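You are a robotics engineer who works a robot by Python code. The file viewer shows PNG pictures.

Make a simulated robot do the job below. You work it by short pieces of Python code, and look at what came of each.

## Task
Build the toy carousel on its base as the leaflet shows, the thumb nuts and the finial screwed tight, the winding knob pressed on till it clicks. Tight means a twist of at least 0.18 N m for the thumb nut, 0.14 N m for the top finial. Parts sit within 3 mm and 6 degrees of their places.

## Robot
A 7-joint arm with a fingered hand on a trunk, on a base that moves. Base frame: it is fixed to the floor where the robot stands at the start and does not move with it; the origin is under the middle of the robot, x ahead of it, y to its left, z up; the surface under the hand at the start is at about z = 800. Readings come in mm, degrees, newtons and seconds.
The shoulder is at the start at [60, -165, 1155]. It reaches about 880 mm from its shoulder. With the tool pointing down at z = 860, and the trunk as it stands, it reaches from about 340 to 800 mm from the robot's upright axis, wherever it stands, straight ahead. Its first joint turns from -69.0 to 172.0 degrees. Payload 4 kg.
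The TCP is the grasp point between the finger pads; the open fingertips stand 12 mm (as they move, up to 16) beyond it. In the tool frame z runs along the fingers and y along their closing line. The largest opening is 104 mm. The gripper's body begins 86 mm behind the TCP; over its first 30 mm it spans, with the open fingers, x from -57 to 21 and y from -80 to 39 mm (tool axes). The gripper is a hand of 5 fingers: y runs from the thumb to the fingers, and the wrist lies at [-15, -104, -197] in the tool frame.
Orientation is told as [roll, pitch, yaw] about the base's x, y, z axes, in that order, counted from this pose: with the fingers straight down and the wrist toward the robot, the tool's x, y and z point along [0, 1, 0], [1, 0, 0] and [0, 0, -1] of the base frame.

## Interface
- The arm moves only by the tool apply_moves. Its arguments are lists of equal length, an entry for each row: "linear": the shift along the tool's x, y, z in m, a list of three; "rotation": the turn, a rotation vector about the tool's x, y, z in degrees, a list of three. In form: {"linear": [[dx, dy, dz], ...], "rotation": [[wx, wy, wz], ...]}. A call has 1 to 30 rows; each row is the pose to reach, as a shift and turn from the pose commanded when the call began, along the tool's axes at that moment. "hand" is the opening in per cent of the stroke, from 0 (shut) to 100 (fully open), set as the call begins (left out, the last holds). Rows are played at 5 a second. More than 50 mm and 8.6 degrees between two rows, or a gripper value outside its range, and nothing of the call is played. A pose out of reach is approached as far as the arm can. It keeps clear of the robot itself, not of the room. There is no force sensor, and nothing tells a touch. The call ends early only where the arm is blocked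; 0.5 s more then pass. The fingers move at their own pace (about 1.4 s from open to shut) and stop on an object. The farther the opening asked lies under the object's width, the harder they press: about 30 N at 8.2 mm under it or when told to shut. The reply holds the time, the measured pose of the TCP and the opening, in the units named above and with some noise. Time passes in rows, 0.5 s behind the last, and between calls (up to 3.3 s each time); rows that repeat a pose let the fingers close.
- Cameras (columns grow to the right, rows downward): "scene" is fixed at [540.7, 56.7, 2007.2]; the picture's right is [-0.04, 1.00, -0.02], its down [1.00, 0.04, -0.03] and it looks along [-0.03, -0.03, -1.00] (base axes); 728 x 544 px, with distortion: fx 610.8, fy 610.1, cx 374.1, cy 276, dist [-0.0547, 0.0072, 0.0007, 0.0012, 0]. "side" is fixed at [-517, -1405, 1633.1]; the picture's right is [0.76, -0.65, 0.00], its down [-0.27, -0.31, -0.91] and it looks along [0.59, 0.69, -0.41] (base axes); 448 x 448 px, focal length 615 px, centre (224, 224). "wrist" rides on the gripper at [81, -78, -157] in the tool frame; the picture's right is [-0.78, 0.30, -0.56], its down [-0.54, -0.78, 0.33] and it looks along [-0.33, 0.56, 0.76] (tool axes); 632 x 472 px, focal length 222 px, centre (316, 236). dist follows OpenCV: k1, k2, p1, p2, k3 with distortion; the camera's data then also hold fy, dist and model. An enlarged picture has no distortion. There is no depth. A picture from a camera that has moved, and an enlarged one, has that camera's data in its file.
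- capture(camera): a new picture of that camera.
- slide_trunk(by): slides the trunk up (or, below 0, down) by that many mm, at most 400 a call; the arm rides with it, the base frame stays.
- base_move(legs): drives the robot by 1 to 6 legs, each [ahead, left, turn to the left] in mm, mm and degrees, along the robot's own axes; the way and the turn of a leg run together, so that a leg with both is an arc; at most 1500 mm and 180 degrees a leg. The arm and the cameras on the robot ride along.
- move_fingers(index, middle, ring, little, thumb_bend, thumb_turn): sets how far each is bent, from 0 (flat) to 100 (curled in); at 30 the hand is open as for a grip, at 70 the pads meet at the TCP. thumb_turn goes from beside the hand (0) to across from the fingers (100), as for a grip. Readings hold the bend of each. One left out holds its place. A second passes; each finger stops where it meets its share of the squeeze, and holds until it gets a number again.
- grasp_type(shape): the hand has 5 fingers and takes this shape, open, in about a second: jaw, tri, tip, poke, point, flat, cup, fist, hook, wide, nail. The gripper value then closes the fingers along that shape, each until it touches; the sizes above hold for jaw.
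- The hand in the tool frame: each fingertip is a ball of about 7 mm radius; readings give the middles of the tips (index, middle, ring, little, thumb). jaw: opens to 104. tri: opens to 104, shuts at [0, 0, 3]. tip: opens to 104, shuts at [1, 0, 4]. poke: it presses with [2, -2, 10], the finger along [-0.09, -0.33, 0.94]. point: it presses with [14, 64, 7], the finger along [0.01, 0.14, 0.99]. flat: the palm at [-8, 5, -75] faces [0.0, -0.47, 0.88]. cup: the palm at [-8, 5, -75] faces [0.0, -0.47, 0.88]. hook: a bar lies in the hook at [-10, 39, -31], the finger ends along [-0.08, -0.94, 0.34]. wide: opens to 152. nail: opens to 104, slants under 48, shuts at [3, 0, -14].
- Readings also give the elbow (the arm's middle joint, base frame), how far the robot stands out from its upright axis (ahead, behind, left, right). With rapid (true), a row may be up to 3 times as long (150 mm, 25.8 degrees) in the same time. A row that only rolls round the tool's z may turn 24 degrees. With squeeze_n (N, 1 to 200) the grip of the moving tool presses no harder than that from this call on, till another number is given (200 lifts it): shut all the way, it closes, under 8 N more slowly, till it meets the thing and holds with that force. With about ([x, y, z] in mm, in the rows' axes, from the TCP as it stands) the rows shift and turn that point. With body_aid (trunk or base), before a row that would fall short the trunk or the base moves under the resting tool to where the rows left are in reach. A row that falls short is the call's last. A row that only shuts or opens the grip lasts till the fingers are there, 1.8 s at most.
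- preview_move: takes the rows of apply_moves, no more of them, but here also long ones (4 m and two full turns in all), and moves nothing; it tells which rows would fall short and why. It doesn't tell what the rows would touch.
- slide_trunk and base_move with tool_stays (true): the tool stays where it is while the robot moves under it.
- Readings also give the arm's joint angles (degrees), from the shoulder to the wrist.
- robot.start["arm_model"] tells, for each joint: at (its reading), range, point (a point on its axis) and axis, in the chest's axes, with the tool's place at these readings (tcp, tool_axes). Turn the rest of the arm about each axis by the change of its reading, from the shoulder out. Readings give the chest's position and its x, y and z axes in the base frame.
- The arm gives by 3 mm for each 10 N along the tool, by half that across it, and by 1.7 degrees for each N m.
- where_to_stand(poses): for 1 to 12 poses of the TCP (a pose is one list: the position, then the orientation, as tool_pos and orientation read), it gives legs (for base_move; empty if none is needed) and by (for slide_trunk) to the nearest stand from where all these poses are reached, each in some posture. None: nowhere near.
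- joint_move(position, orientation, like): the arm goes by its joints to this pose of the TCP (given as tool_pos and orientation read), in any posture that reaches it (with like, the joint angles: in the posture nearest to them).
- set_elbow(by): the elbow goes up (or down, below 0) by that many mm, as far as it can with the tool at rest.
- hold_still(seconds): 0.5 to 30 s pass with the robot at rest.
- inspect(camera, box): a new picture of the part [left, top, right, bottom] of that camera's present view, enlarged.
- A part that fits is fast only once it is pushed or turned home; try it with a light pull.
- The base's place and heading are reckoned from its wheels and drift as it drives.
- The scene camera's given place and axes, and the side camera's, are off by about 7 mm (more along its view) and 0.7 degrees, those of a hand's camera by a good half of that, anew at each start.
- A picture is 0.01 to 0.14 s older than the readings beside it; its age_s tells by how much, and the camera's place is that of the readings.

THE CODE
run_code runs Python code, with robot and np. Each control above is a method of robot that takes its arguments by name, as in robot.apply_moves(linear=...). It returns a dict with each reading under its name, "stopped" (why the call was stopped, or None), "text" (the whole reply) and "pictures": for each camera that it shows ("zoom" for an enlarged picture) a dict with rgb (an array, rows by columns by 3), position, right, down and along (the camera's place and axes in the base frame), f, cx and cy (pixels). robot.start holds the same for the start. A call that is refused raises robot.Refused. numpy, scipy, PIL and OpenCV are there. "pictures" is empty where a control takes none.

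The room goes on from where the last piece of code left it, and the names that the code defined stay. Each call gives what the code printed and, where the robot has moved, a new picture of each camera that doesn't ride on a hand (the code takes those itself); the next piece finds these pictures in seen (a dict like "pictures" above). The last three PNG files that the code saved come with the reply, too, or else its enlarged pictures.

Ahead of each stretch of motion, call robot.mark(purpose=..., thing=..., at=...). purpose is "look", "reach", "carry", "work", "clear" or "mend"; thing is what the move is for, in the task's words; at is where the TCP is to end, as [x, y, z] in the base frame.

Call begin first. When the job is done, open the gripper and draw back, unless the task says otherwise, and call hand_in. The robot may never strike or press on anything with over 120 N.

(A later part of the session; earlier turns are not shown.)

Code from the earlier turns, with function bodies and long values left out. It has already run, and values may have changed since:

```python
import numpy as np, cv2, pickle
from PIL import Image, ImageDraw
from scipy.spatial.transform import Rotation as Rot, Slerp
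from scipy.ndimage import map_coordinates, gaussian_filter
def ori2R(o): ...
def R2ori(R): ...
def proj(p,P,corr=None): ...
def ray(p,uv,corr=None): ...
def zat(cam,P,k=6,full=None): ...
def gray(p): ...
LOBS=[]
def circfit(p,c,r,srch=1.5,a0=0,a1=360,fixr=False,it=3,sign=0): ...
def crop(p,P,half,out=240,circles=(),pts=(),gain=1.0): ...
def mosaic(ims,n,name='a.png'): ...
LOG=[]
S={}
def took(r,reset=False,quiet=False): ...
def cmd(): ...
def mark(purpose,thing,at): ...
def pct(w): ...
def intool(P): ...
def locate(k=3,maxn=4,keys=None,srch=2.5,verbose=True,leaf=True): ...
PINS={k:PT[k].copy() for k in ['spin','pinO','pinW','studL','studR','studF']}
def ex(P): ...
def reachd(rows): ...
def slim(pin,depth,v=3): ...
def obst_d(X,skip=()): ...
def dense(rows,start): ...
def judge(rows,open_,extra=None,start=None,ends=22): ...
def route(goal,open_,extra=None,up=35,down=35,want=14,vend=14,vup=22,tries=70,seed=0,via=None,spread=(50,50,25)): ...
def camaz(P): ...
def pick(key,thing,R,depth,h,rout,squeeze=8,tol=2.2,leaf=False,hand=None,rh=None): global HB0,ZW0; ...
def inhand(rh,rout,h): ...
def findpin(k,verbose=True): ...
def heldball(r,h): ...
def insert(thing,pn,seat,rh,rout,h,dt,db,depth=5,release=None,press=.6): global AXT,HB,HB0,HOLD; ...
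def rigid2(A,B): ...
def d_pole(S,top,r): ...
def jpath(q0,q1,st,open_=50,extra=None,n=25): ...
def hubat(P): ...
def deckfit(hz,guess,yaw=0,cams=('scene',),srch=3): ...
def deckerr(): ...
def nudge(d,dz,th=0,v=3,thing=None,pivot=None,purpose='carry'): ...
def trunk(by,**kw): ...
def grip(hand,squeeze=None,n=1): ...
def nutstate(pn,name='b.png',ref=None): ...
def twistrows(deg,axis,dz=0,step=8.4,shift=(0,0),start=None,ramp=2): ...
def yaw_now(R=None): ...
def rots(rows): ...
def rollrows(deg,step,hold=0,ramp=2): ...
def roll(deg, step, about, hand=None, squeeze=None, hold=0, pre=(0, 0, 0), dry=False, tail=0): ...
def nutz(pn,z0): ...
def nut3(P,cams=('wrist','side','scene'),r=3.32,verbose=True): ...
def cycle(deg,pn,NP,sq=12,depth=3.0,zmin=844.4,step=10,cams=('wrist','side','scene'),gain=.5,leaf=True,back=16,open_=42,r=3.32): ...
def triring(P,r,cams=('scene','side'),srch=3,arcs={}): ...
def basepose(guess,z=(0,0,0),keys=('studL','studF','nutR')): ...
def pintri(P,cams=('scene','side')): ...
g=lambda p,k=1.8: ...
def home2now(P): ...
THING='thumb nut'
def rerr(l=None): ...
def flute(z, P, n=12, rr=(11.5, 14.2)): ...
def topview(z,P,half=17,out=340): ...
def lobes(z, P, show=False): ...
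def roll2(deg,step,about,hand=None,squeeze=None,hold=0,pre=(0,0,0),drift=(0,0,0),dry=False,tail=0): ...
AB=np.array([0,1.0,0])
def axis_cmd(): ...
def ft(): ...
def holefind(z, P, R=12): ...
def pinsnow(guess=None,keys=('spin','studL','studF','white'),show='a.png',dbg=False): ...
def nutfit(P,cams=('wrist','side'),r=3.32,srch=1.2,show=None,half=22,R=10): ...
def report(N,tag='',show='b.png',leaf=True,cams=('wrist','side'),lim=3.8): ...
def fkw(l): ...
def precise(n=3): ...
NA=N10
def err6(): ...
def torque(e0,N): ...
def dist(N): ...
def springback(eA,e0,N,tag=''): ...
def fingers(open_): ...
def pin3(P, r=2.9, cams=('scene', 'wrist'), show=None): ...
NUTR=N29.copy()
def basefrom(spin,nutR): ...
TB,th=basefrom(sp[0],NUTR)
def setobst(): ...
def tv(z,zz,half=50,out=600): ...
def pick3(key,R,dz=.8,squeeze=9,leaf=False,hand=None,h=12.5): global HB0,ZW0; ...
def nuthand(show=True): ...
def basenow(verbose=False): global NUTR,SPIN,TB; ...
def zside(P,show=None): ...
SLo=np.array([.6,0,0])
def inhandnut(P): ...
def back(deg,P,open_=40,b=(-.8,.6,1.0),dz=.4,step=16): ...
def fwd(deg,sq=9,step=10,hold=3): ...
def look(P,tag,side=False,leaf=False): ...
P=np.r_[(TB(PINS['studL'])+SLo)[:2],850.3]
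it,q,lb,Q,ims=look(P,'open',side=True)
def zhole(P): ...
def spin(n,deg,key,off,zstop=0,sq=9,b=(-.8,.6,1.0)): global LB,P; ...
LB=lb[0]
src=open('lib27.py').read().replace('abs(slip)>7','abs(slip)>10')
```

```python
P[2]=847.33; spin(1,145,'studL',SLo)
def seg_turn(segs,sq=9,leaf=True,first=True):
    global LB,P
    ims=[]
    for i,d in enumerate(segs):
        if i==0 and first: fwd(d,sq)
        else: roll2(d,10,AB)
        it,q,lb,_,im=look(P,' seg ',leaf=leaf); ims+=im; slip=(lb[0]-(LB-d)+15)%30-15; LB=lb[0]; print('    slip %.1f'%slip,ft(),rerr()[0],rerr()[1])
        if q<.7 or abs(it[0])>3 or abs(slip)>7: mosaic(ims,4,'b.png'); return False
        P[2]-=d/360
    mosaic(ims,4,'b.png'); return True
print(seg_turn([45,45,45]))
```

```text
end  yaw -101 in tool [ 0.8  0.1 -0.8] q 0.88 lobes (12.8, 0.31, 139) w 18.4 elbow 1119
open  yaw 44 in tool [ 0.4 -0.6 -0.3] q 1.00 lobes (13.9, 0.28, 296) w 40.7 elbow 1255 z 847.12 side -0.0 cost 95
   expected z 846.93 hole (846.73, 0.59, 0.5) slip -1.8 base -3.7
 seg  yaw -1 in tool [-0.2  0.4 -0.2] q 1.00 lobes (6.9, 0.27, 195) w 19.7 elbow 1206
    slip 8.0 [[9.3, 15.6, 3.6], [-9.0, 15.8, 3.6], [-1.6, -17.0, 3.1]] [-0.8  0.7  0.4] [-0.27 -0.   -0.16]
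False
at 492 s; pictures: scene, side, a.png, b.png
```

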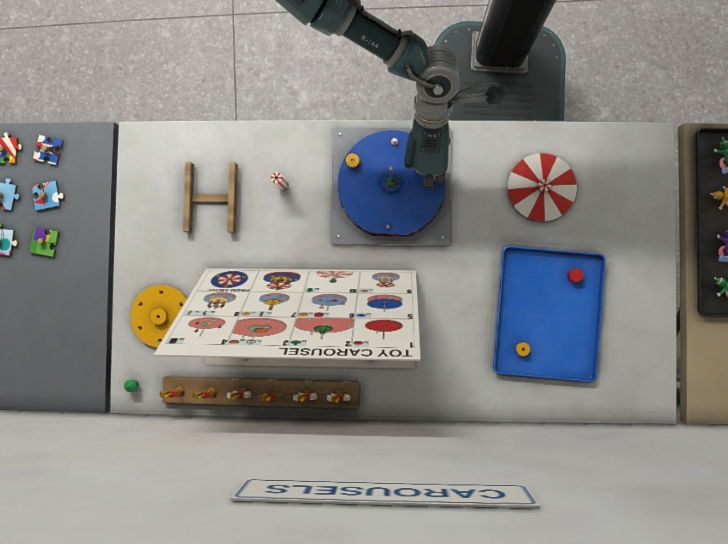

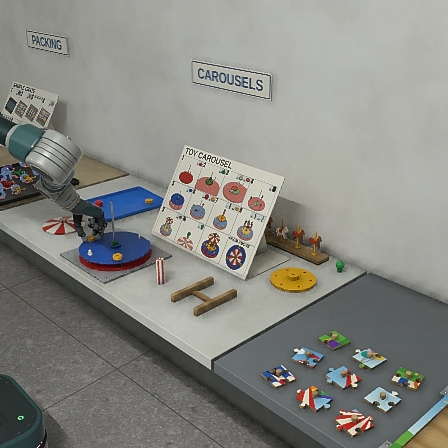

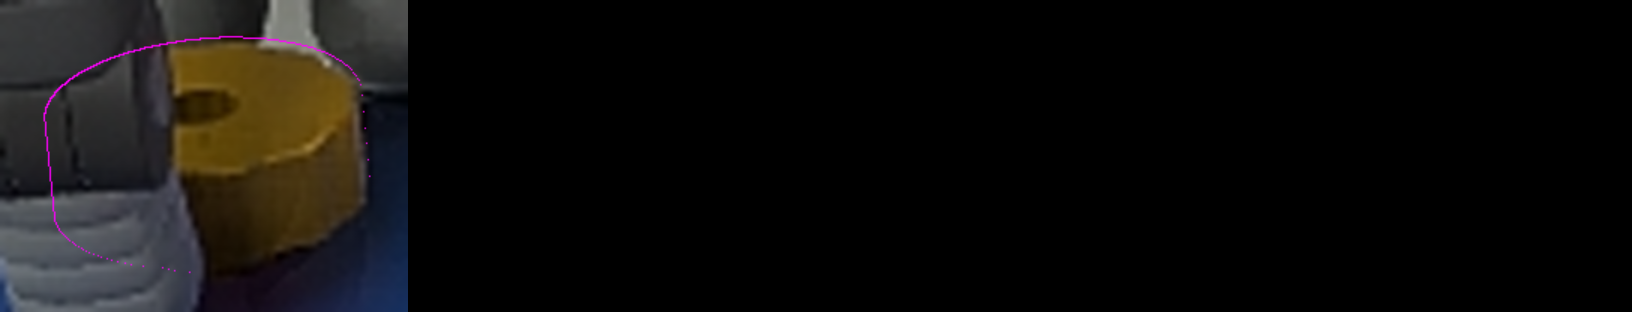

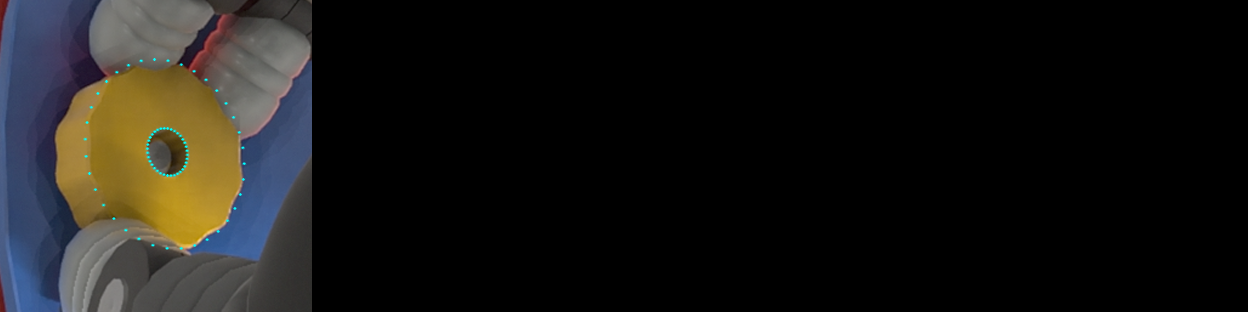

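```python
P[2]=846.8; Q,q,miss,zs=nutfit(P); print(Q.round(2),q,miss)
print(seg_turn([45,45],first=False))
Q,q,miss,zs=nutfit(P); print(Q.round(2),q,miss)
```

```text
[276.59 119.11 846.82] [1.0, 0.8] 0.03
 seg  yaw -46 in tool [0.7 0.6 0.4] q 1.00 lobes (19.7, 0.28, 184) w 18.8 elbow 1154
    slip -2.2 [[9.3, 15.6, 3.6], [-9.0, 15.8, 3.6], [1.6, -17.0, 2.9]] [-1.5 -0.2  0.8] [-0.1  -0.18 -0.19]
 seg  yaw -91 in tool [0.1 0.5 0.4] q 0.99 lobes (8.7, 0.28, 198) w 19.1 elbow 1107
    slip 4.0 [[7.7, 16.9, 3.7], [-9.0, 15.8, 3.6], [0.1, -17.0, 3.7]] [-1.4 -0.3  0.7] [-0.2   0.13 -0.08]
True
[276.55 118.83 846.55] [0.99, 0.59] -1
at 495 s; pictures: scene, side, b.png
```

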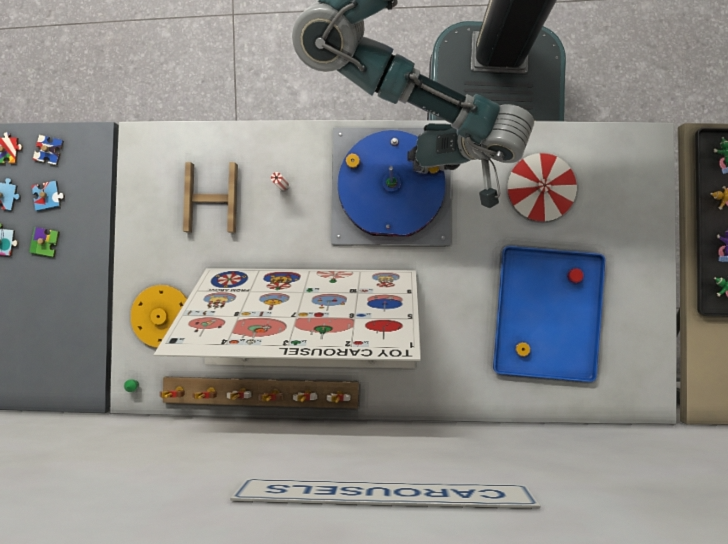

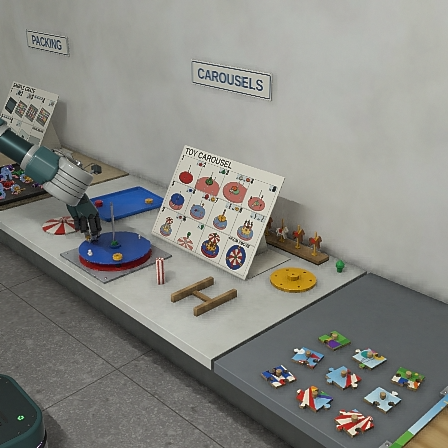

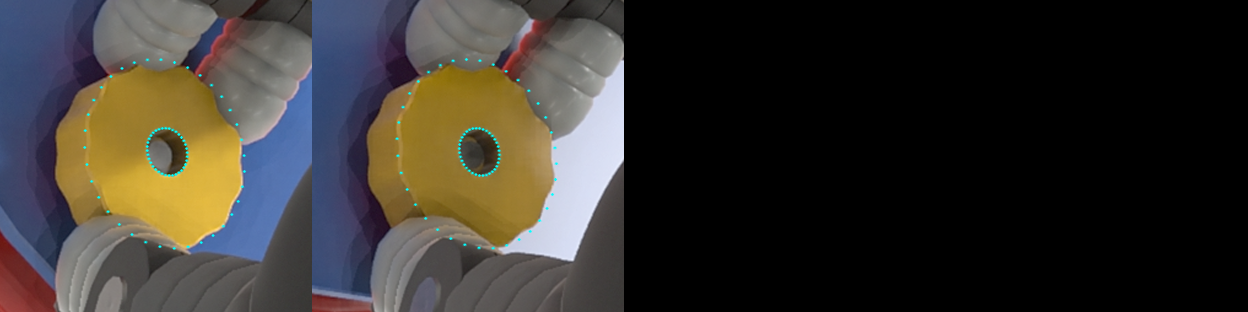

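```python
basenow(True); P[:2]=(TB(PINS['studL'])+[.3,.2,0])[:2]; P[2]=846.55
back(135,P,b=(-.8,.5,.7))
it,q,lb,Q,im=look(P,'open ',side=True); LB=lb[0]; print(zhole(P))
mark('work',THING,axis_cmd()); roll2(20,6,AB,hand=0,squeeze=12,hold=5)
it,q,lb,_,im=look(P,' seg ',leaf=True); print('turned',(LB-lb[0]+5)%30-5,ft(),rerr()); LB=lb[0]; mosaic(im,1)
```

```text
base [273.2 -36.6 846.6] 0.58 [310.9  40.5 973.7] 0.88 turn -3.7 True
open  yaw 44 in tool [-0.7  0.8  0.8] q 1.00 lobes (9.2, 0.29, 296) w 40.3 elbow 1253 z 846.75 side 0.6 cost 228
(846.51, 0.76, 0.0)
 seg  yaw 24 in tool [-1.4 -0.9 -0. ] q 0.99 lobes (24.4, 0.28, 190) w 18.3 elbow 1228
turned 14.8 [[9.0, 13.4, 4.9], [-9.1, 15.2, 3.9], [0.3, -18.4, 2.2]] (array([0. , 1.4, 0.2]), array([-0.07, -0.06,  0.08]))
at 503 s; pictures: scene, side, a.png
```

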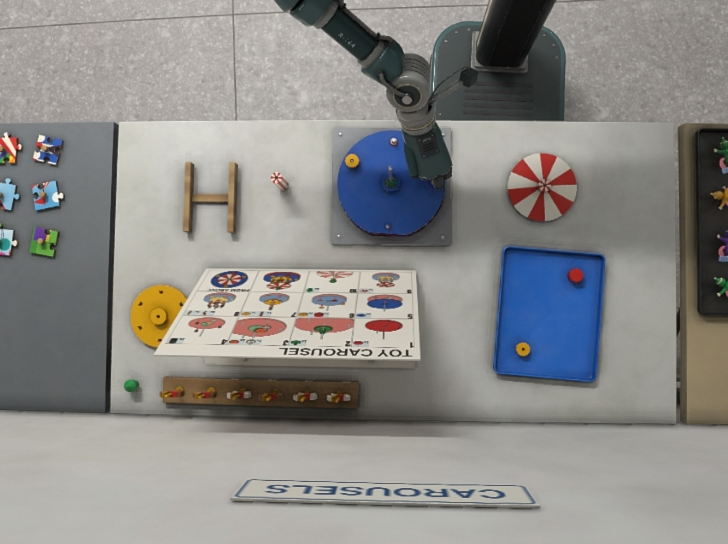

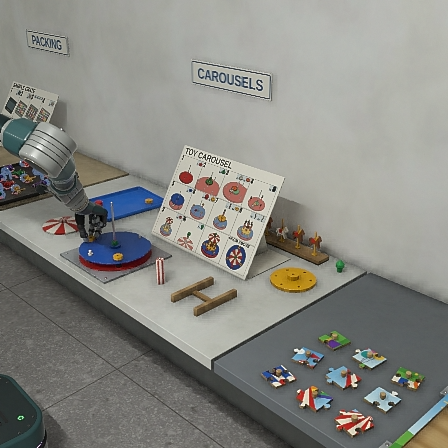

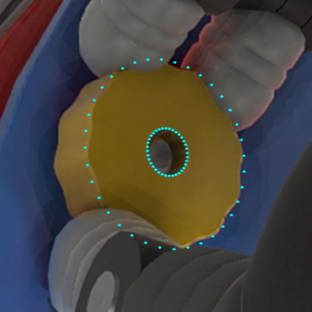

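```python
def creep(n,d=20,step=8):
    global LB
    ims=[]
    for i in range(n):
        roll2(d,step,AB); it,q,lb,_,im=look(P,' seg ',leaf=True); ims+=im; t=(LB-lb[0]+4)%30-4; LB=lb[0]; print('   turned %.1f'%t,ft(),*rerr())
        if t<d-5.5 or abs(it[0])>3: break
    mosaic(ims,5); return t
creep(5)
```

```text
seg  yaw 4 in tool [-1.3 -0.8 -0.2] q 1.00 lobes (4.1, 0.27, 174) w 18.9 elbow 1209
   turned 20.3 [[9.0, 13.4, 4.9], [-9.1, 15.2, 3.9], [0.6, -18.5, 2.3]] [ 0.2  0.8 -0. ] [0.15 0.02 0.16]
 seg  yaw -16 in tool [-1.9 -0.6  0.3] q 1.00 lobes (17.4, 0.23, 131) w 18.9 elbow 1183
   turned 16.7 [[9.0, 13.4, 4.9], [-9.1, 16.1, 4.7], [-0.2, -18.7, 1.7]] [-0.4  1.1  0.5] [-0.23 -0.    0.06]
 seg  yaw -36 in tool [-2.4 -0.2  0.2] q 0.99 lobes (1.9, 0.29, 185) w 18.3 elbow 1156
   turned 15.5 [[9.0, 13.4, 4.9], [-8.4, 17.1, 4.1], [-0.5, -17.7, 2.3]] [-0.1  1.2  0.4] [-0.11 -0.26 -0.37]
 seg  yaw -56 in tool [-2.5 -0.2  0.4] q 1.00 lobes (16.6, 0.34, 150) w 17.6 elbow 1139
   turned 15.3 [[9.0, 13.4, 4.9], [-8.4, 17.1, 4.1], [1.2, -17.5, 2.6]] [0.3 0.3 0.6] [-0.11 -0.28  0.28]
 seg  yaw -76 in tool [-4.3  0.3  0.9] q 1.00 lobes (12.1, 0.32, 130) w 17.3 elbow 1114
   turned 4.5 [[9.3, 12.2, 4.9], [-8.4, 18.0, 5.0], [2.7, -16.6, 1.7]] [1.7 0.3 1.1] [-0.31 -0.07 -0.01]
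at 509 s; pictures: scene, side, a.png
```

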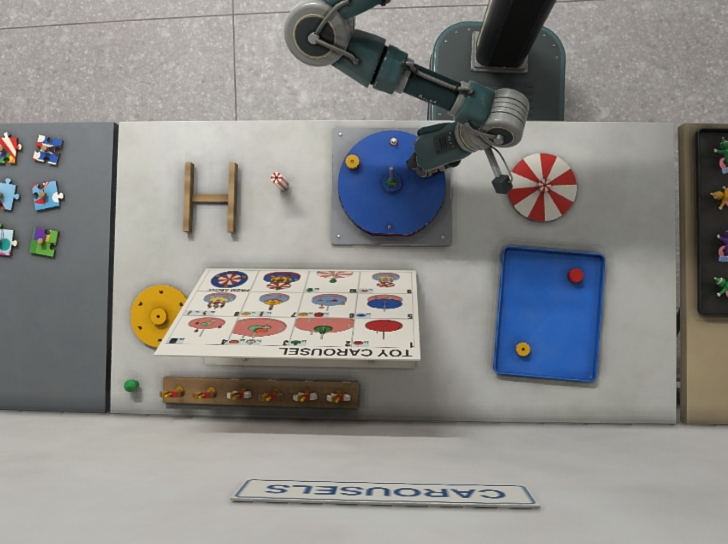

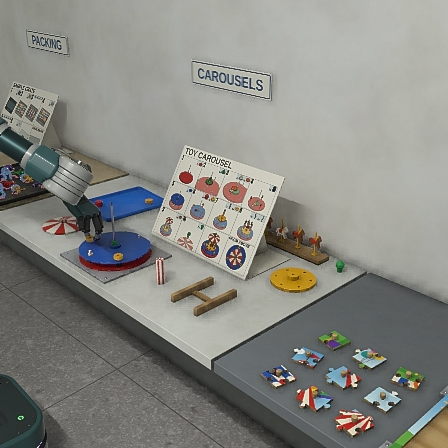

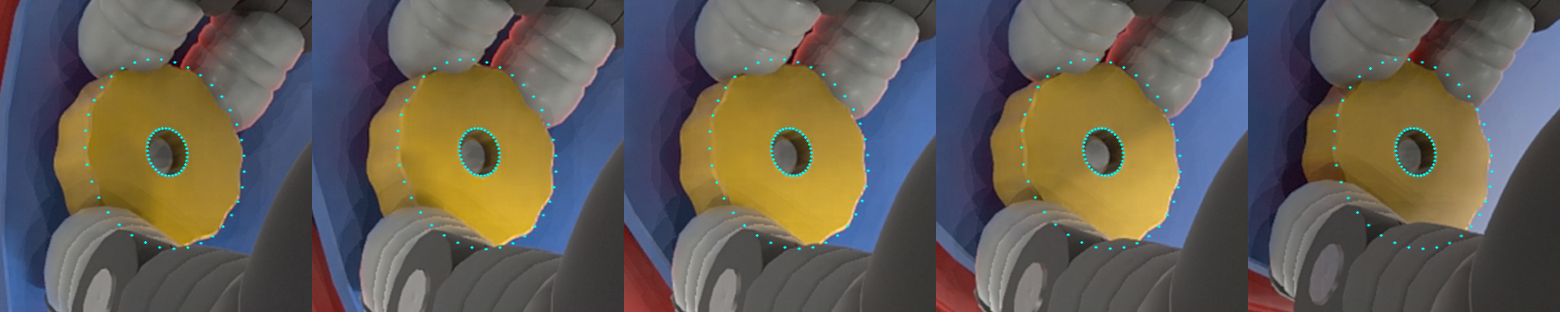

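```python
eA=err6(); basenow(True); P[:2]=(TB(PINS['studL'])+[.3,.2,0])[:2]; P[2]=846.4; print(P)
back(118,P,b=(-.8,.6,.7))
basenow(True); P[:2]=(TB(PINS['studL'])+[.3,.2,0])[:2]
it,q,lb,Q,im=look(P,'open ',side=True,leaf=True); LB=lb[0]; print(zhole(P),P,*rerr()); mosaic(im,2)
```

```text
base [275.3 -37.2 846.6] 0.61 [311.1  40.9 973.7] 0.91 turn -2.2 True
[274.9  118.99 846.4 ]
base [277.7 -38.3 846.6] 0.59 [311.   40.9 973.7] 0.94 turn -0.4 True
open  yaw 42 in tool [ 0.9 -2.8  0.5] q 1.00 lobes (14.8, 0.28, 285) w 41.5 elbow 1246 z 846.58 side 0.7 cost 116
(846.4, 0.56, 0.0) [272.3  117.77 846.4 ] [-0.1  0.9  0.6] [-0.21 -0.09 -0.23]
at 513 s; pictures: scene, side, a.png
```

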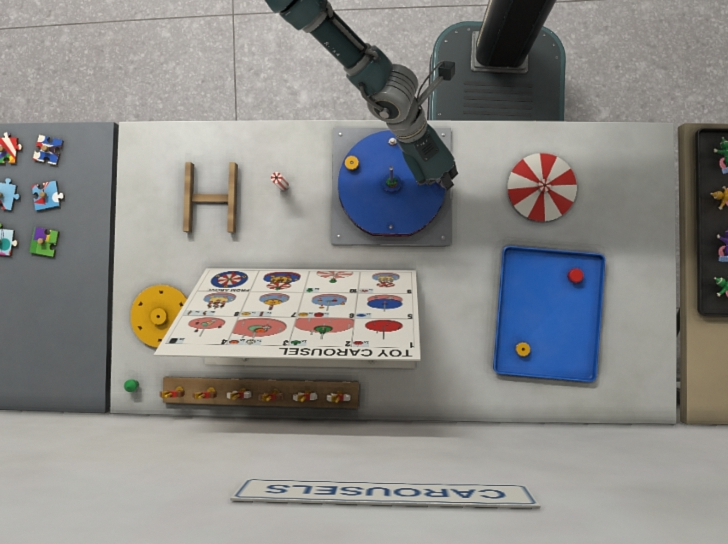

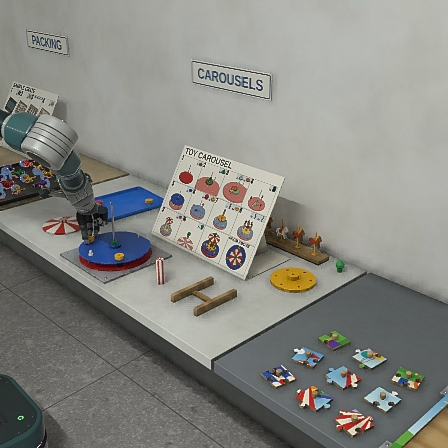

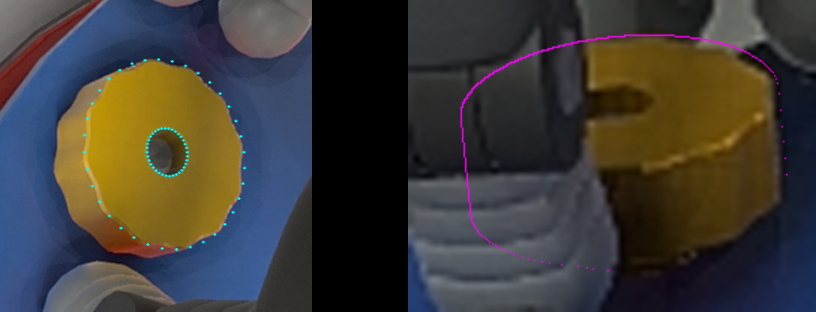

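```python
src='''
def tighten(P,deg=11,dx=-2.2,dz=-1.2,sq=30,x0=.4,leaf=True,cams=('wrist',)):
    global LB,E0,EA,NA
    z,c,q=inhandnut(P); it=intool(c); R=cmd()[1]; E0=err6(); LB=lobes(z,c)[0]; th0=S['th']
    pre=R@np.array([it[0]-x0,it[1]-.3,0])*.85+[0,0,np.clip(.3-it[2],-1.2,1)*.8]; print('pre',pre.round(1)); mark('work',THING,cmd()[0]+pre)
    roll2(deg,4,np.array([x0,.3]),hand=0,squeeze=sq,hold=6,pre=pre,drift=R@np.array([dx,0,0])+[0,0,dz])
    return state(P,th0,leaf)
def state(P,th0,leaf=True):
    global EA,NA,LB
    locate(verbose=False,leaf=leaf); z,c,q=inhandnut(P); lb=lobes(z,c); basenow(); EA=err6(); NA=c
    print('yaw %.0f'%yaw_now(),'nut',c.round(1),round(q,2),'in tool',intool(c).round(1),'lobes',lb,'advance %.1f'%((LB-lb[0]+S['th']-th0+5)%30-5),'base %.1f'%S['th'],ft(),dist(c)); F,T=torque(E0,c)
    mosaic([crop(z,c-[0,0,3],24,420,circles=[(c,3.32),(c,13.2)],gain=1.5)],1); return F,T
'''
open('lib28.py','w').write(src); exec(src)
th0=S['th']; F,T=tighten(P)
```

```text
pre [-2.3 -1.5 -0.1]
yaw 31 nut [272.5 115.7 846.4] 0.94 in tool [ 1.6 -2.3  0.2] lobes (14.9, 0.37, 120) advance 0.1 base -0.3 [[7.9, 12.9, 4.1], [-5.9, 12.3, 3.1], [0.4, -19.2, 2.4]] [16.5, 16.4, 16.9]
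   load F(tool) [-4.1  7.2 -3.5] T tcp -0.095 T nut -0.093 bend [65.0, 66.0, 100.0, 100.0, 62.0, 100.0]
at 517 s; pictures: scene, side, a.png
```

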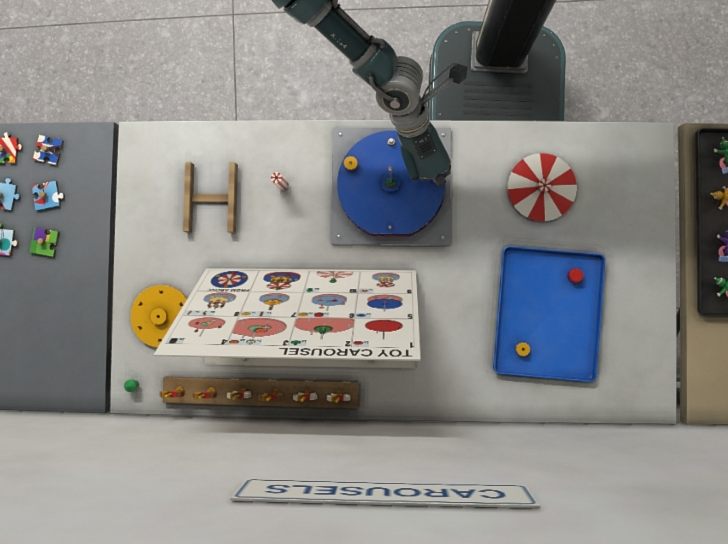

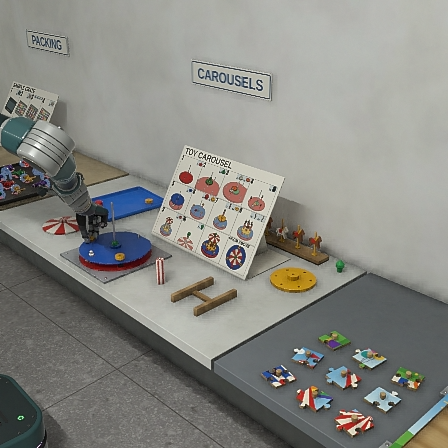

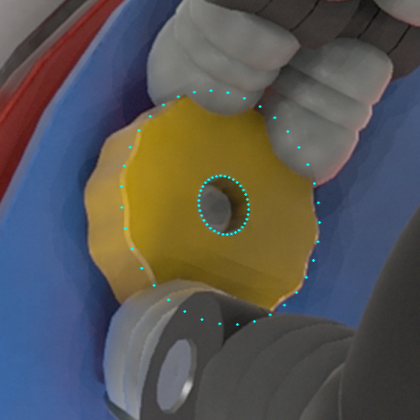

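```python
ps=[]
for i in range(4):
    t=robot.preview_move(linear=[[0,0,0]],rotation=[[0,0,0]])
    z=zat('wrist',NA,5); ps.append(z); print(z.get('age_s'),np.round(z['position'],1),t['text'][:400].replace('\n',' | '))
print([float(np.abs(gaussian_filter(gray(p),2)-gaussian_filter(gray(ps[0]),2)).max()) for p in ps])
print(robot.start['text'])
```

```text
0.023 [ 169.8  140.9 1003.9] every row is in reach | fingertips at the last pose, as now bent (base frame): [[283.0, 125.0, 841.0], [290.0, 113.0, 842.0], [285.0, 88.0, 911.0], [290.0, 77.0, 916.0], [259.0, 102.0, 843.0]]
0.023 [ 169.8  140.9 1003.9] every row is in reach | fingertips at the last pose, as now bent (base frame): [[283.0, 125.0, 841.0], [290.0, 113.0, 842.0], [285.0, 88.0, 911.0], [290.0, 77.0, 916.0], [259.0, 102.0, 843.0]]
0.023 [ 169.8  140.9 1003.9] every row is in reach | fingertips at the last pose, as now bent (base frame): [[283.0, 125.0, 841.0], [290.0, 113.0, 842.0], [285.0, 88.0, 911.0], [290.0, 77.0, 916.0], [259.0, 102.0, 843.0]]
0.023 [ 169.8  140.9 1003.9] every row is in reach | fingertips at the last pose, as now bent (base frame): [[283.0, 125.0, 841.0], [290.0, 113.0, 842.0], [285.0, 88.0, 911.0], [290.0, 77.0, 916.0], [259.0, 102.0, 843.0]]
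[0.0, 19.331024169921875, 3.4171600341796875, 8.478927612304688]
t: 0.0
tool_pos: [473.3, -220.5, 1128.4]
orientation: [0.1, 0.1, 0.1]
grip_width: 103.8
shape: jaw
bend: [30.0, 30.0, 30.0, 30.0, 30.0, 97.0]
fingertips: [[6.2, 58.2, 2.5], [-11.1, 58.2, 4.3], [-28.2, 59.0, -0.1], [-43.3, 56.8, -18.9], [-0.3, -58.5, 2.1]]
joint angles: [-9.5, 129.0, 24.9, 121.6, 100.1, -53.6, 51.9]
elbow: [111.8, -421.6, 1369.2]
trunk travel left (down, up): [-650.0, 260.0]
robot x, y, heading: [-3.2, 0.5, 0.0]
stands out: [549.0, 240.0, 240.0, 509.0]
chest position: [1.9, -3.4, 1155.2]
chest axes: [[1.0, 0.0, -0.0015], [0.0, 1.0, 0.003], [0.0015, -0.003, 1.0]]
at 517 s; pictures: scene, side, 2739_zoom.png, 2742_zoom.png, 2745_zoom.png
```

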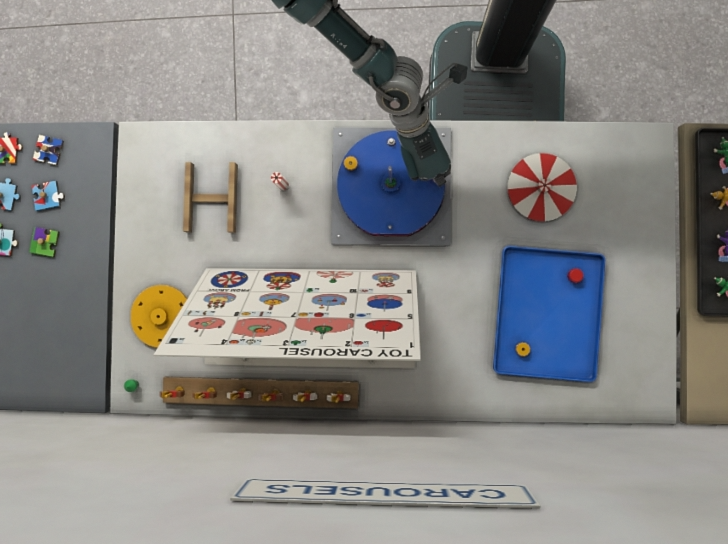

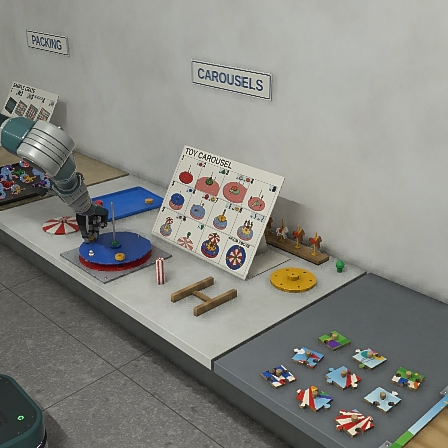

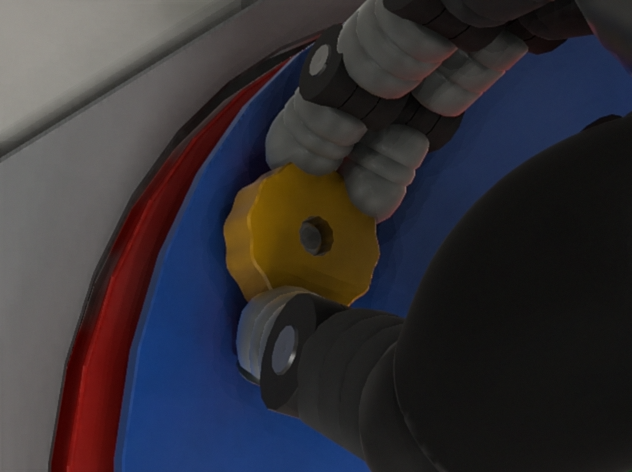

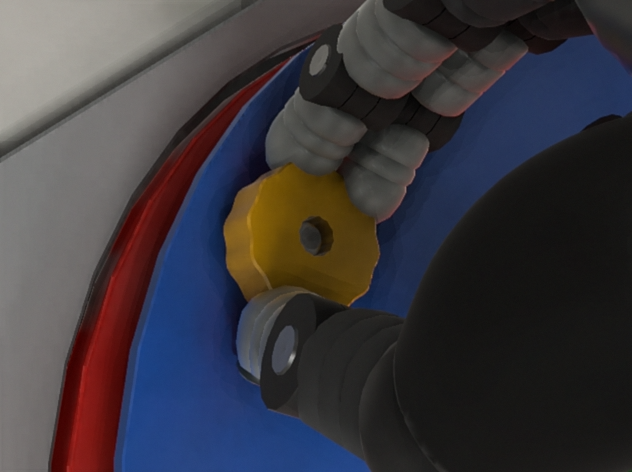

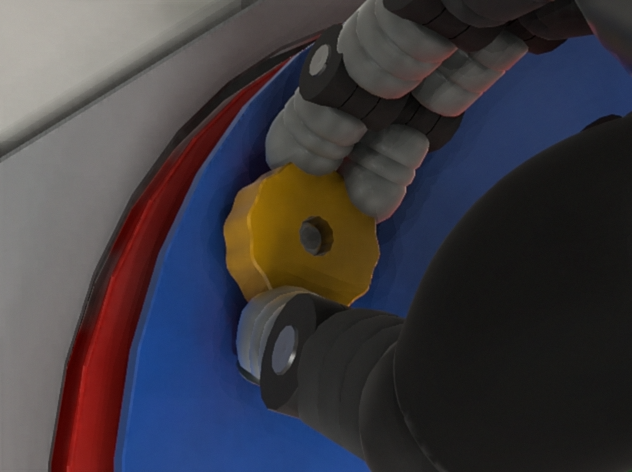

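```python
ims=[]
for i in range(4):
    r=robot.hold_still(seconds=.5); took(r,quiet=True); print('t',r['t']); F,T=state(P,th0); ims.append(np.array(Image.open('a.png')))
mosaic(ims,4)
```

```text
t 517.0
yaw 31 nut [272.5 115.6 846.4] 0.9 in tool [ 1.3 -2.3  0.2] lobes (14.9, 0.34, 120) advance 0.2 base -0.2 [[7.2, 12.9, 4.1], [-5.9, 12.3, 3.1], [0.4, -19.2, 2.4]] [16.3, 16.3, 16.9]
   load F(tool) [-3.2  6.8 -3.7] T tcp -0.093 T nut -0.091 bend [65.0, 66.0, 100.0, 100.0, 62.0, 100.0]
t 517.5
yaw 31 nut [272.4 115.6 846.4] 0.89 in tool [ 1.3 -2.3  0.2] lobes (14.7, 0.31, 117) advance 0.4 base -0.2 [[7.2, 12.9, 4.1], [-5.9, 12.3, 3.1], [0.4, -19.2, 2.4]] [16.3, 16.3, 16.9]
   load F(tool) [-3.1  6.5 -3.7] T tcp -0.089 T nut -0.087 bend [65.0, 66.0, 100.0, 100.0, 62.0, 100.0]
t 518.0
yaw 31 nut [272.3 115.5 846.4] 0.87 in tool [ 1.3 -2.4  0.2] lobes (14.0, 0.37, 101) advance 1.1 base -0.2 [[7.2, 12.9, 4.1], [-5.9, 12.3, 3.1], [0.4, -19.2, 2.4]] [16.3, 16.3, 16.9]
   load F(tool) [-3.   6.1 -3.6] T tcp -0.090 T nut -0.089 bend [66.0, 66.0, 100.0, 100.0, 62.0, 100.0]
t 518.5
yaw 31 nut [272.3 115.6 846.4] 0.87 in tool [ 1.3 -2.4  0.2] lobes (14.3, 0.36, 98) advance 0.8 base -0.2 [[8.1, 13.2, 4.1], [-5.9, 12.3, 3.1], [0.4, -19.2, 2.4]] [17.0, 16.3, 16.9]
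   load F(tool) [-2.7  6.1 -3.7] T tcp -0.092 T nut -0.091 bend [66.0, 66.0, 100.0, 100.0, 62.0, 100.0]
at 519 s; pictures: scene, side, a.png
```

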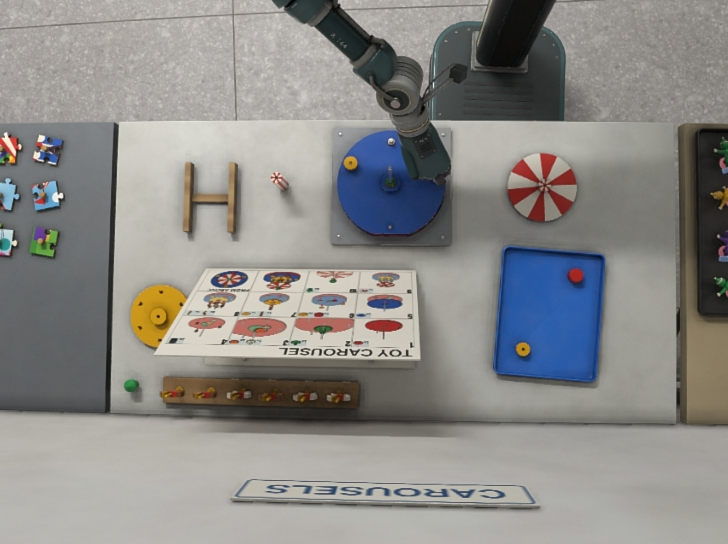

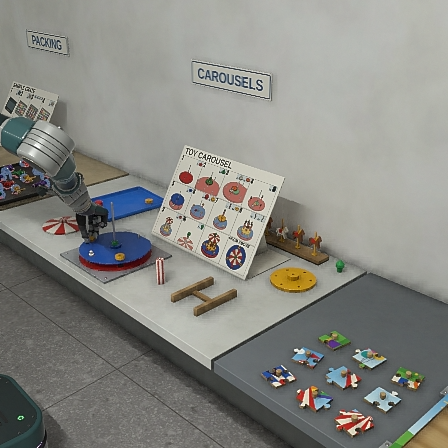

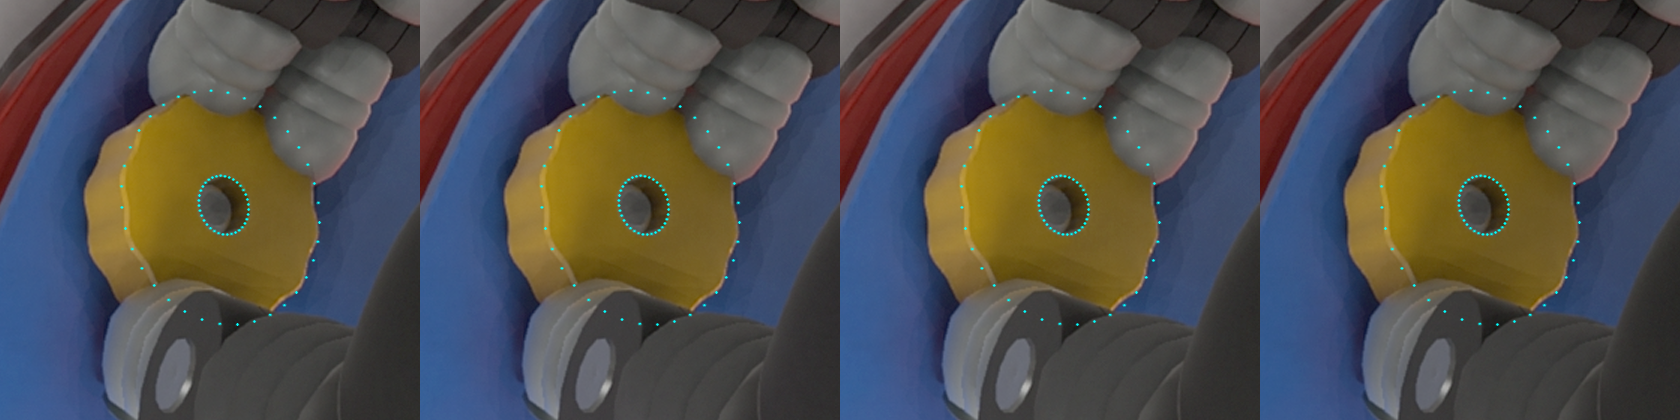

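```python
for i,l in enumerate(LOG):
    if l['r']['t']>352 and l['r']['t']<393 or l['r']['t']>512:
        n=sum(len(o[1]) for o in LOBS if o[0]['cam']=='wrist' and o[0]['view']==l['view']); r=l['r']
        e=np.degrees(Rot.from_matrix(ori2R(r['orientation'])@l['cmd'][1].T).as_rotvec())
        print(i,r['t'],'yaw %.0f'%R2ori(l['cmd'][1])[2],'n',n,*(rerr(l) if 'true' in l else ('','')),'read',(np.array(r['tool_pos'])-l['cmd'][0]).round(1),e.round(2),r['grip_width'])
```

```text
114 352.5 yaw 25 n 154 [-1.8  0.9  0.1] [-0.04  0.01 -0.03] read [-2.   0.6 -0.2] [ 0.05  0.05 -0.1 ] 19.6
115 354.2 yaw 5 n 211 [-1.9  2.3  0.3] [-0.    0.1   0.16] read [-2.4  2.  -1.5] [0.05 0.11 0.2 ] 14.4
116 354.2 yaw 5 n 304 [-1.9  2.3  0.3] [0.   0.1  0.16] read [-2.4  2.  -1.5] [0.05 0.11 0.2 ] 14.4
117 354.2 yaw 5 n 304 [-1.9  2.3  0.3] [0.   0.1  0.16] read [-2.4  2.  -1.5] [0.05 0.11 0.2 ] 14.4
118 354.2 yaw 5 n 304 [-1.9  2.3  0.3] [0.   0.1  0.16] read [-2.4  2.  -1.5] [0.05 0.11 0.2 ] 14.4
119 356.4 yaw 5 n 0   read [-2.   2.3 -0.1] [ 0.03  0.31 -0.1 ] 37.3
120 356.4 yaw 5 n 259 [-1.3  1.2  0.6] [-0.05  0.18 -0.07] read [-2.   2.3 -0.1] [ 0.03  0.31 -0.1 ] 37.3
121 356.4 yaw 5 n 259 [-1.3  1.2  0.6] [-0.05  0.18 -0.07] read [-2.   2.3 -0.1] [ 0.03  0.31 -0.1 ] 37.3
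122 356.4 yaw 5 n 213 [-1.4  1.2  0.6] [-0.05  0.18 -0.06] read [-2.   2.3 -0.1] [ 0.03  0.31 -0.1 ] 37.3
123 356.9 yaw 5 n 0   read [-1.7  1.3  0.8] [ 0.03  0.31 -0.1 ] 37.3
124 356.9 yaw 5 n 209 [-0.9  0.2  0.8] [-0.03  0.15 -0.06] read [-1.7  1.3  0.8] [ 0.03  0.31 -0.1 ] 37.3
125 358.2 yaw 5 n 218 [-1.5  0.2  1.6] [-0.06  0.13 -0.08] read [-1.6 -0.5  0.9] [-0.06  0.2  -0.1 ] 22.8
126 358.2 yaw 5 n 264 [-1.4  0.2  1.6] [-0.06  0.13 -0.08] read [-1.6 -0.5  0.9] [-0.06  0.2  -0.1 ] 22.8
127 360.1 yaw -15 n 231 [-0.9  0.1  1.6] [-0.16  0.05 -0.09] read [-1.3  0.   1. ] [-0.14  0.03 -0.1 ] 24.4
128 361.8 yaw -35 n 83 [1.4 3.4 0.4] [ 0.03 -0.2   0.1 ] read [ 2.2  4.2 -0.5] [ 0.15 -0.25  0.2 ] 21.1
129 361.8 yaw -35 n 83 [1.4 3.4 0.4] [ 0.03 -0.2   0.1 ] read [ 2.2  4.2 -0.5] [ 0.15 -0.25  0.2 ] 21.1
130 364.0 yaw -35 n 0   read [-2.2  1.6  1.5] [-0.04  0.   -0.1 ] 50.7
131 364.0 yaw -35 n 85 [-1.9  0.2  1.4] [-0.11  0.02 -0.  ] read [-2.2  1.6  1.5] [-0.04  0.   -0.1 ] 50.7
132 366.1 yaw 12 n 215 [-0.6  0.6  0.6] [-0.18 -0.1  -0.3 ] read [-1.1  0.6 -0.1] [-0.1  -0.21 -0.3 ] 39.3
133 367.4 yaw 12 n 215 [-0.1  1.3  0.5] [-0.11 -0.12 -0.31] read [-0.3  1.6 -0.4] [ 0.   -0.19 -0.3 ] 18.9
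134 369.0 yaw -12 n 229 [-0.3 -0.9  0.7] [ 0.05 -0.43  0.11] read [-2.  -0.4  0.5] [ 0.17 -0.45  0.21] 13.9
135 370.9 yaw -12 n 243 [-1.4  0.3  0.3] [ 0.02 -0.24  0.07] read [-2.1  1.2 -0.7] [ 0.21 -0.26  0.11] 33.2
136 372.1 yaw -12 n 236 [-2.3  0.4  1.8] [-0.01 -0.35  0.14] read [-2.1  0.7  0.3] [ 0.19 -0.35  0.11] 19.2
137 372.7 yaw -12 n 0   read [-1.1  1.5 -0.6] [ 0.19 -0.35  0.11] 19.4
138 373.6 yaw -12 n 234 [-2.2  0.2  0.9] [-0.02 -0.27  0.07] read [-2.1  0.7  1. ] [ 0.11 -0.23  0.11] 18.2
139 374.9 yaw -27 n 184 [-2.   0.9  0.8] [ 0.12  0.16 -0.12] read [-2.1  2.1  0.2] [ 0.23  0.09 -0.1 ] 18.7
140 376.2 yaw -27 n 186 [ 1.5 -0.3  0.7] [ 0.07 -0.05 -0.17] read [ 1.5  0.3 -0.2] [ 0.14 -0.09 -0.2 ] 0.1
141 377.3 yaw -27 n 186 [-1.9  0.9  0.4] [ 0.13  0.22 -0.2 ] read [-1.8  1.5 -0.5] [ 0.19  0.22 -0.2 ] 57.3
142 378.4 yaw -27 n 186 [-2.2  0.8  0.5] [ 0.12  0.22 -0.22] read [-2.5  1.  -0.5] [ 0.19  0.22 -0.2 ] 33.1
143 381.8 yaw -35 n 71 [-0.7  2.5  0.5] [0.08 0.19 0.15] read [-1.2  3.  -0.3] [0.16 0.11 0.  ] 16.3
144 382.9 yaw -35 n 80 [ 3.7 -2.4  2.3] [-0.39 -0.28 -0.17] read [ 3.5 -1.4  2.3] [-0.35 -0.26 -0.2 ] 0.2
145 384.0 yaw -35 n 72 [-1.1  0.2  1.6] [-0.2   0.17 -0.17] read [-0.8  1.   1.5] [-0.06  0.14 -0.3 ] 57.7
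146 385.7 yaw -66 n 29 [-1.1 -0.3  1.2] [ 0.07 -0.13 -0.07] read [-0.   0.7  1. ] [ 0.13 -0.14 -0.1 ] 35.9
147 389.2 yaw -77 n 35 [1.7 1.3 1.7] [-0.06 -0.3   0.29] read [2.  1.8 0.8] [ 0.12 -0.27  0.2 ] 15.5
148 390.6 yaw -81 n 27 [-2.   0.3  1.5] [ 0.06 -0.09 -0.32] read [-1.1  0.8  0.1] [-0.02 -0.09 -0.2 ] 12.7
149 392.3 yaw -81 n 27 [-1.9  0.2  1.3] [ 0.05 -0.11 -0.17] read [-1.1  0.6 -0.2] [-0.12 -0.11 -0.1 ] 40.0
185 513.1 yaw 42 n 10 [-0.1  0.9  0.6] [-0.21 -0.09 -0.23] read [-0.5  1.  -0.6] [-0.11 -0.06 -0.3 ] 41.5
186 516.5 yaw 31 n 41 [1.2 0.9 1.6] [ 0.04 -0.02 -0.4 ] read [-0.1  0.4  1.7] [ 0.1  -0.03 -0.4 ] 13.9
187 517.0 yaw 31 n 39 [1.1 1.  1.7] [-0.   -0.04 -0.39] read [-0.2  0.6  1.7] [ 0.1  -0.03 -0.4 ] 14.0
188 517.5 yaw 31 n 39 [1.  1.  1.7] [-0.01 -0.04 -0.38] read [-0.2  0.6  1.7] [ 0.1  -0.03 -0.4 ] 14.0
189 518.0 yaw 31 n 39 [1.  1.  1.6] [-0.01 -0.04 -0.39] read [-0.3  0.5  1.7] [ 0.1  -0.03 -0.4 ] 14.0
190 518.5 yaw 31 n 40 [0.9 1.  1.6] [-0.01 -0.03 -0.39] read [-0.3  0.5  1.7] [ 0.1  -0.03 -0.4 ] 14.0
at 519 s; pictures: none, as the robot has not moved
```

```python
eA=err6(); NAo=NA.copy(); mark('work',THING,cmd()[0]); grip(pct(33)); locate(verbose=False); springback(eA,err6(),NAo)
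z,c,q=inhandnut(P); it=intool(c); print(it.round(1),lobes(z,c),*rerr()); basenow(True); P[:2]=c[:2]; th0=S['th']
F,T=tighten(P,deg=12,dx=-1.2,dz=-.6,sq=22,x0=0)
```

```text
t 520.0 p [274.  115.3 844.2] err [-0.   0.7 -0.8] [ 0.1  0.1 -0.3] w 34.6 q [62, 76, -110, 121, 16, -27, 58] 
 spring back: F [ 9.5 -1.   4.5] torque on the nut -0.050
[ 0.8 -1.5 -1.1] (15.0, 0.28, 238) [-0.5  1.1  0.3] [ 0.04  0.1  -0.31]
base [278.5 -40.2 846.6] 0.62 [311.2  39.1 973.7] 0.92 turn -0.1 True
pre [-1.7 -0.2  0.8]
yaw 19 nut [271.4 115.3 846.4] 0.96 in tool [-0.1 -1.9 -0.4] lobes (15.2, 0.28, 132) advance 0.3 base 0.3 [[8.7, 8.2, 3.4], [-6.1, 11.2, 3.8], [-2.0, -16.2, 2.4]] [13.4, 14.4, 14.4]
   load F(tool) [ 7.8  7.3 -1.8] T tcp 0.213 T nut 0.227 bend [69.0, 66.0, 100.0, 100.0, 63.0, 100.0]
at 523 s; pictures: scene, side, a.png
```

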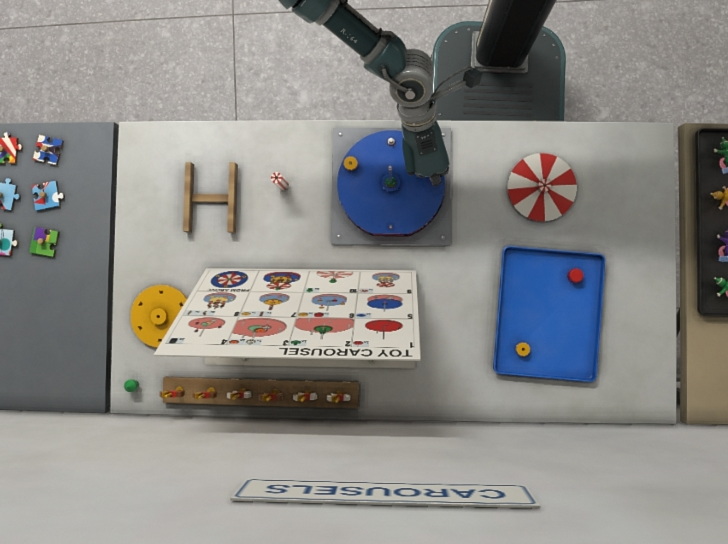

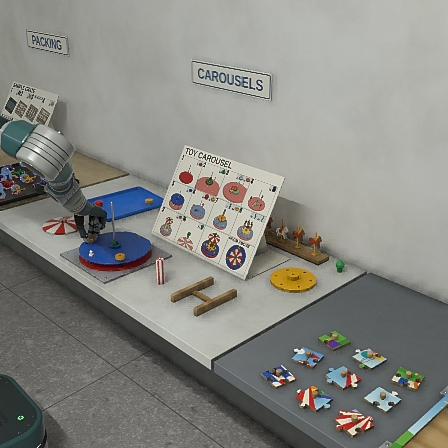

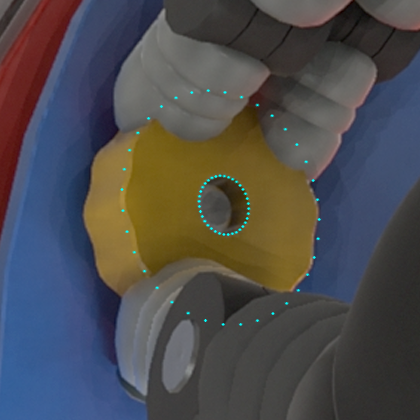

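```python
R=cmd()[1]; roll2(15,5,intool(NA)[:2],drift=R@np.array([-.6,0,0])); F,T=state(P,th0); im=np.array(Image.open('a.png'))
```

```text
yaw 4 nut [272.7 115.4 846.4] 0.99 in tool [ 0.2 -0.8 -0.6] lobes (5.5, 0.28, 127) advance 9.6 base -0.1 [[9.1, 8.8, 4.1], [-10.0, 10.8, 2.3], [-2.7, -13.8, 2.4]] [13.1, 15.4, 13.3]
   load F(tool) [11.9  5.6 -0.9] T tcp 0.271 T nut 0.281 bend [68.0, 68.0, 100.0, 100.0, 63.0, 100.0]
at 525 s; pictures: scene, side, a.png
```

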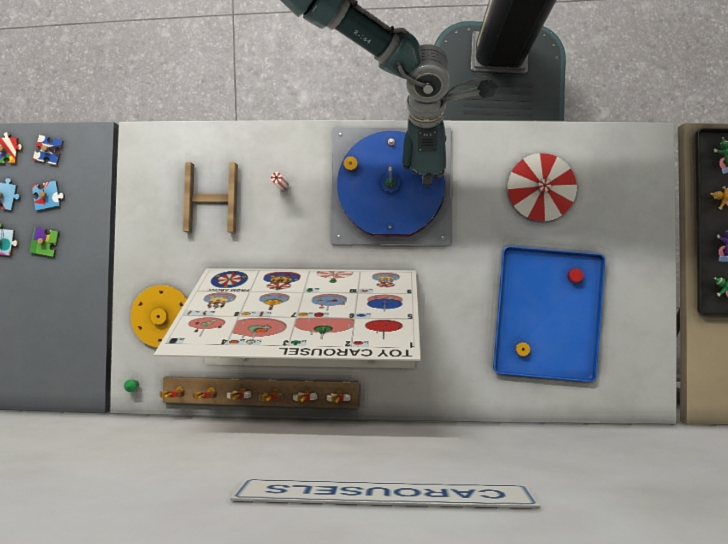

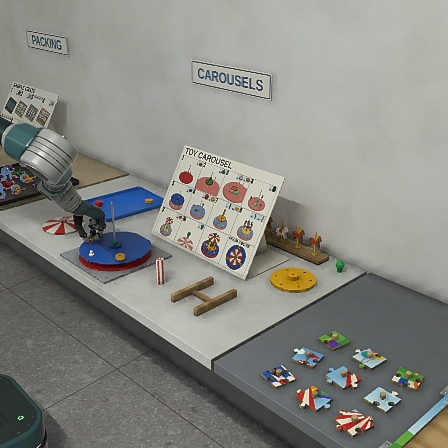

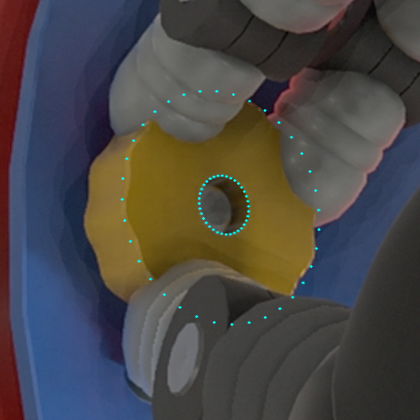

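```python
R=cmd()[1]; roll2(12,4,intool(NA)[:2],drift=R@np.array([-.3,0,0])); F,T=state(P,th0); print(*rerr())
```

```text
yaw -8 nut [272.4 115.3 846.4] 1.0 in tool [ 0.3 -0.3 -0.7] lobes (25.6, 0.27, 130) advance 19.5 base -0.0 [[9.1, 8.8, 4.1], [-12.4, 10.1, 2.8], [-2.7, -13.8, 2.4]] [12.7, 16.5, 13.8]
   load F(tool) [12.6 -2.1 -0.8] T tcp 0.534 T nut 0.538 bend [68.0, 69.0, 100.0, 100.0, 63.0, 100.0]
[-0.5  3.1  0.5] [ 0.05 -0.2   0.61]
at 526 s; pictures: scene, side, a.png
```

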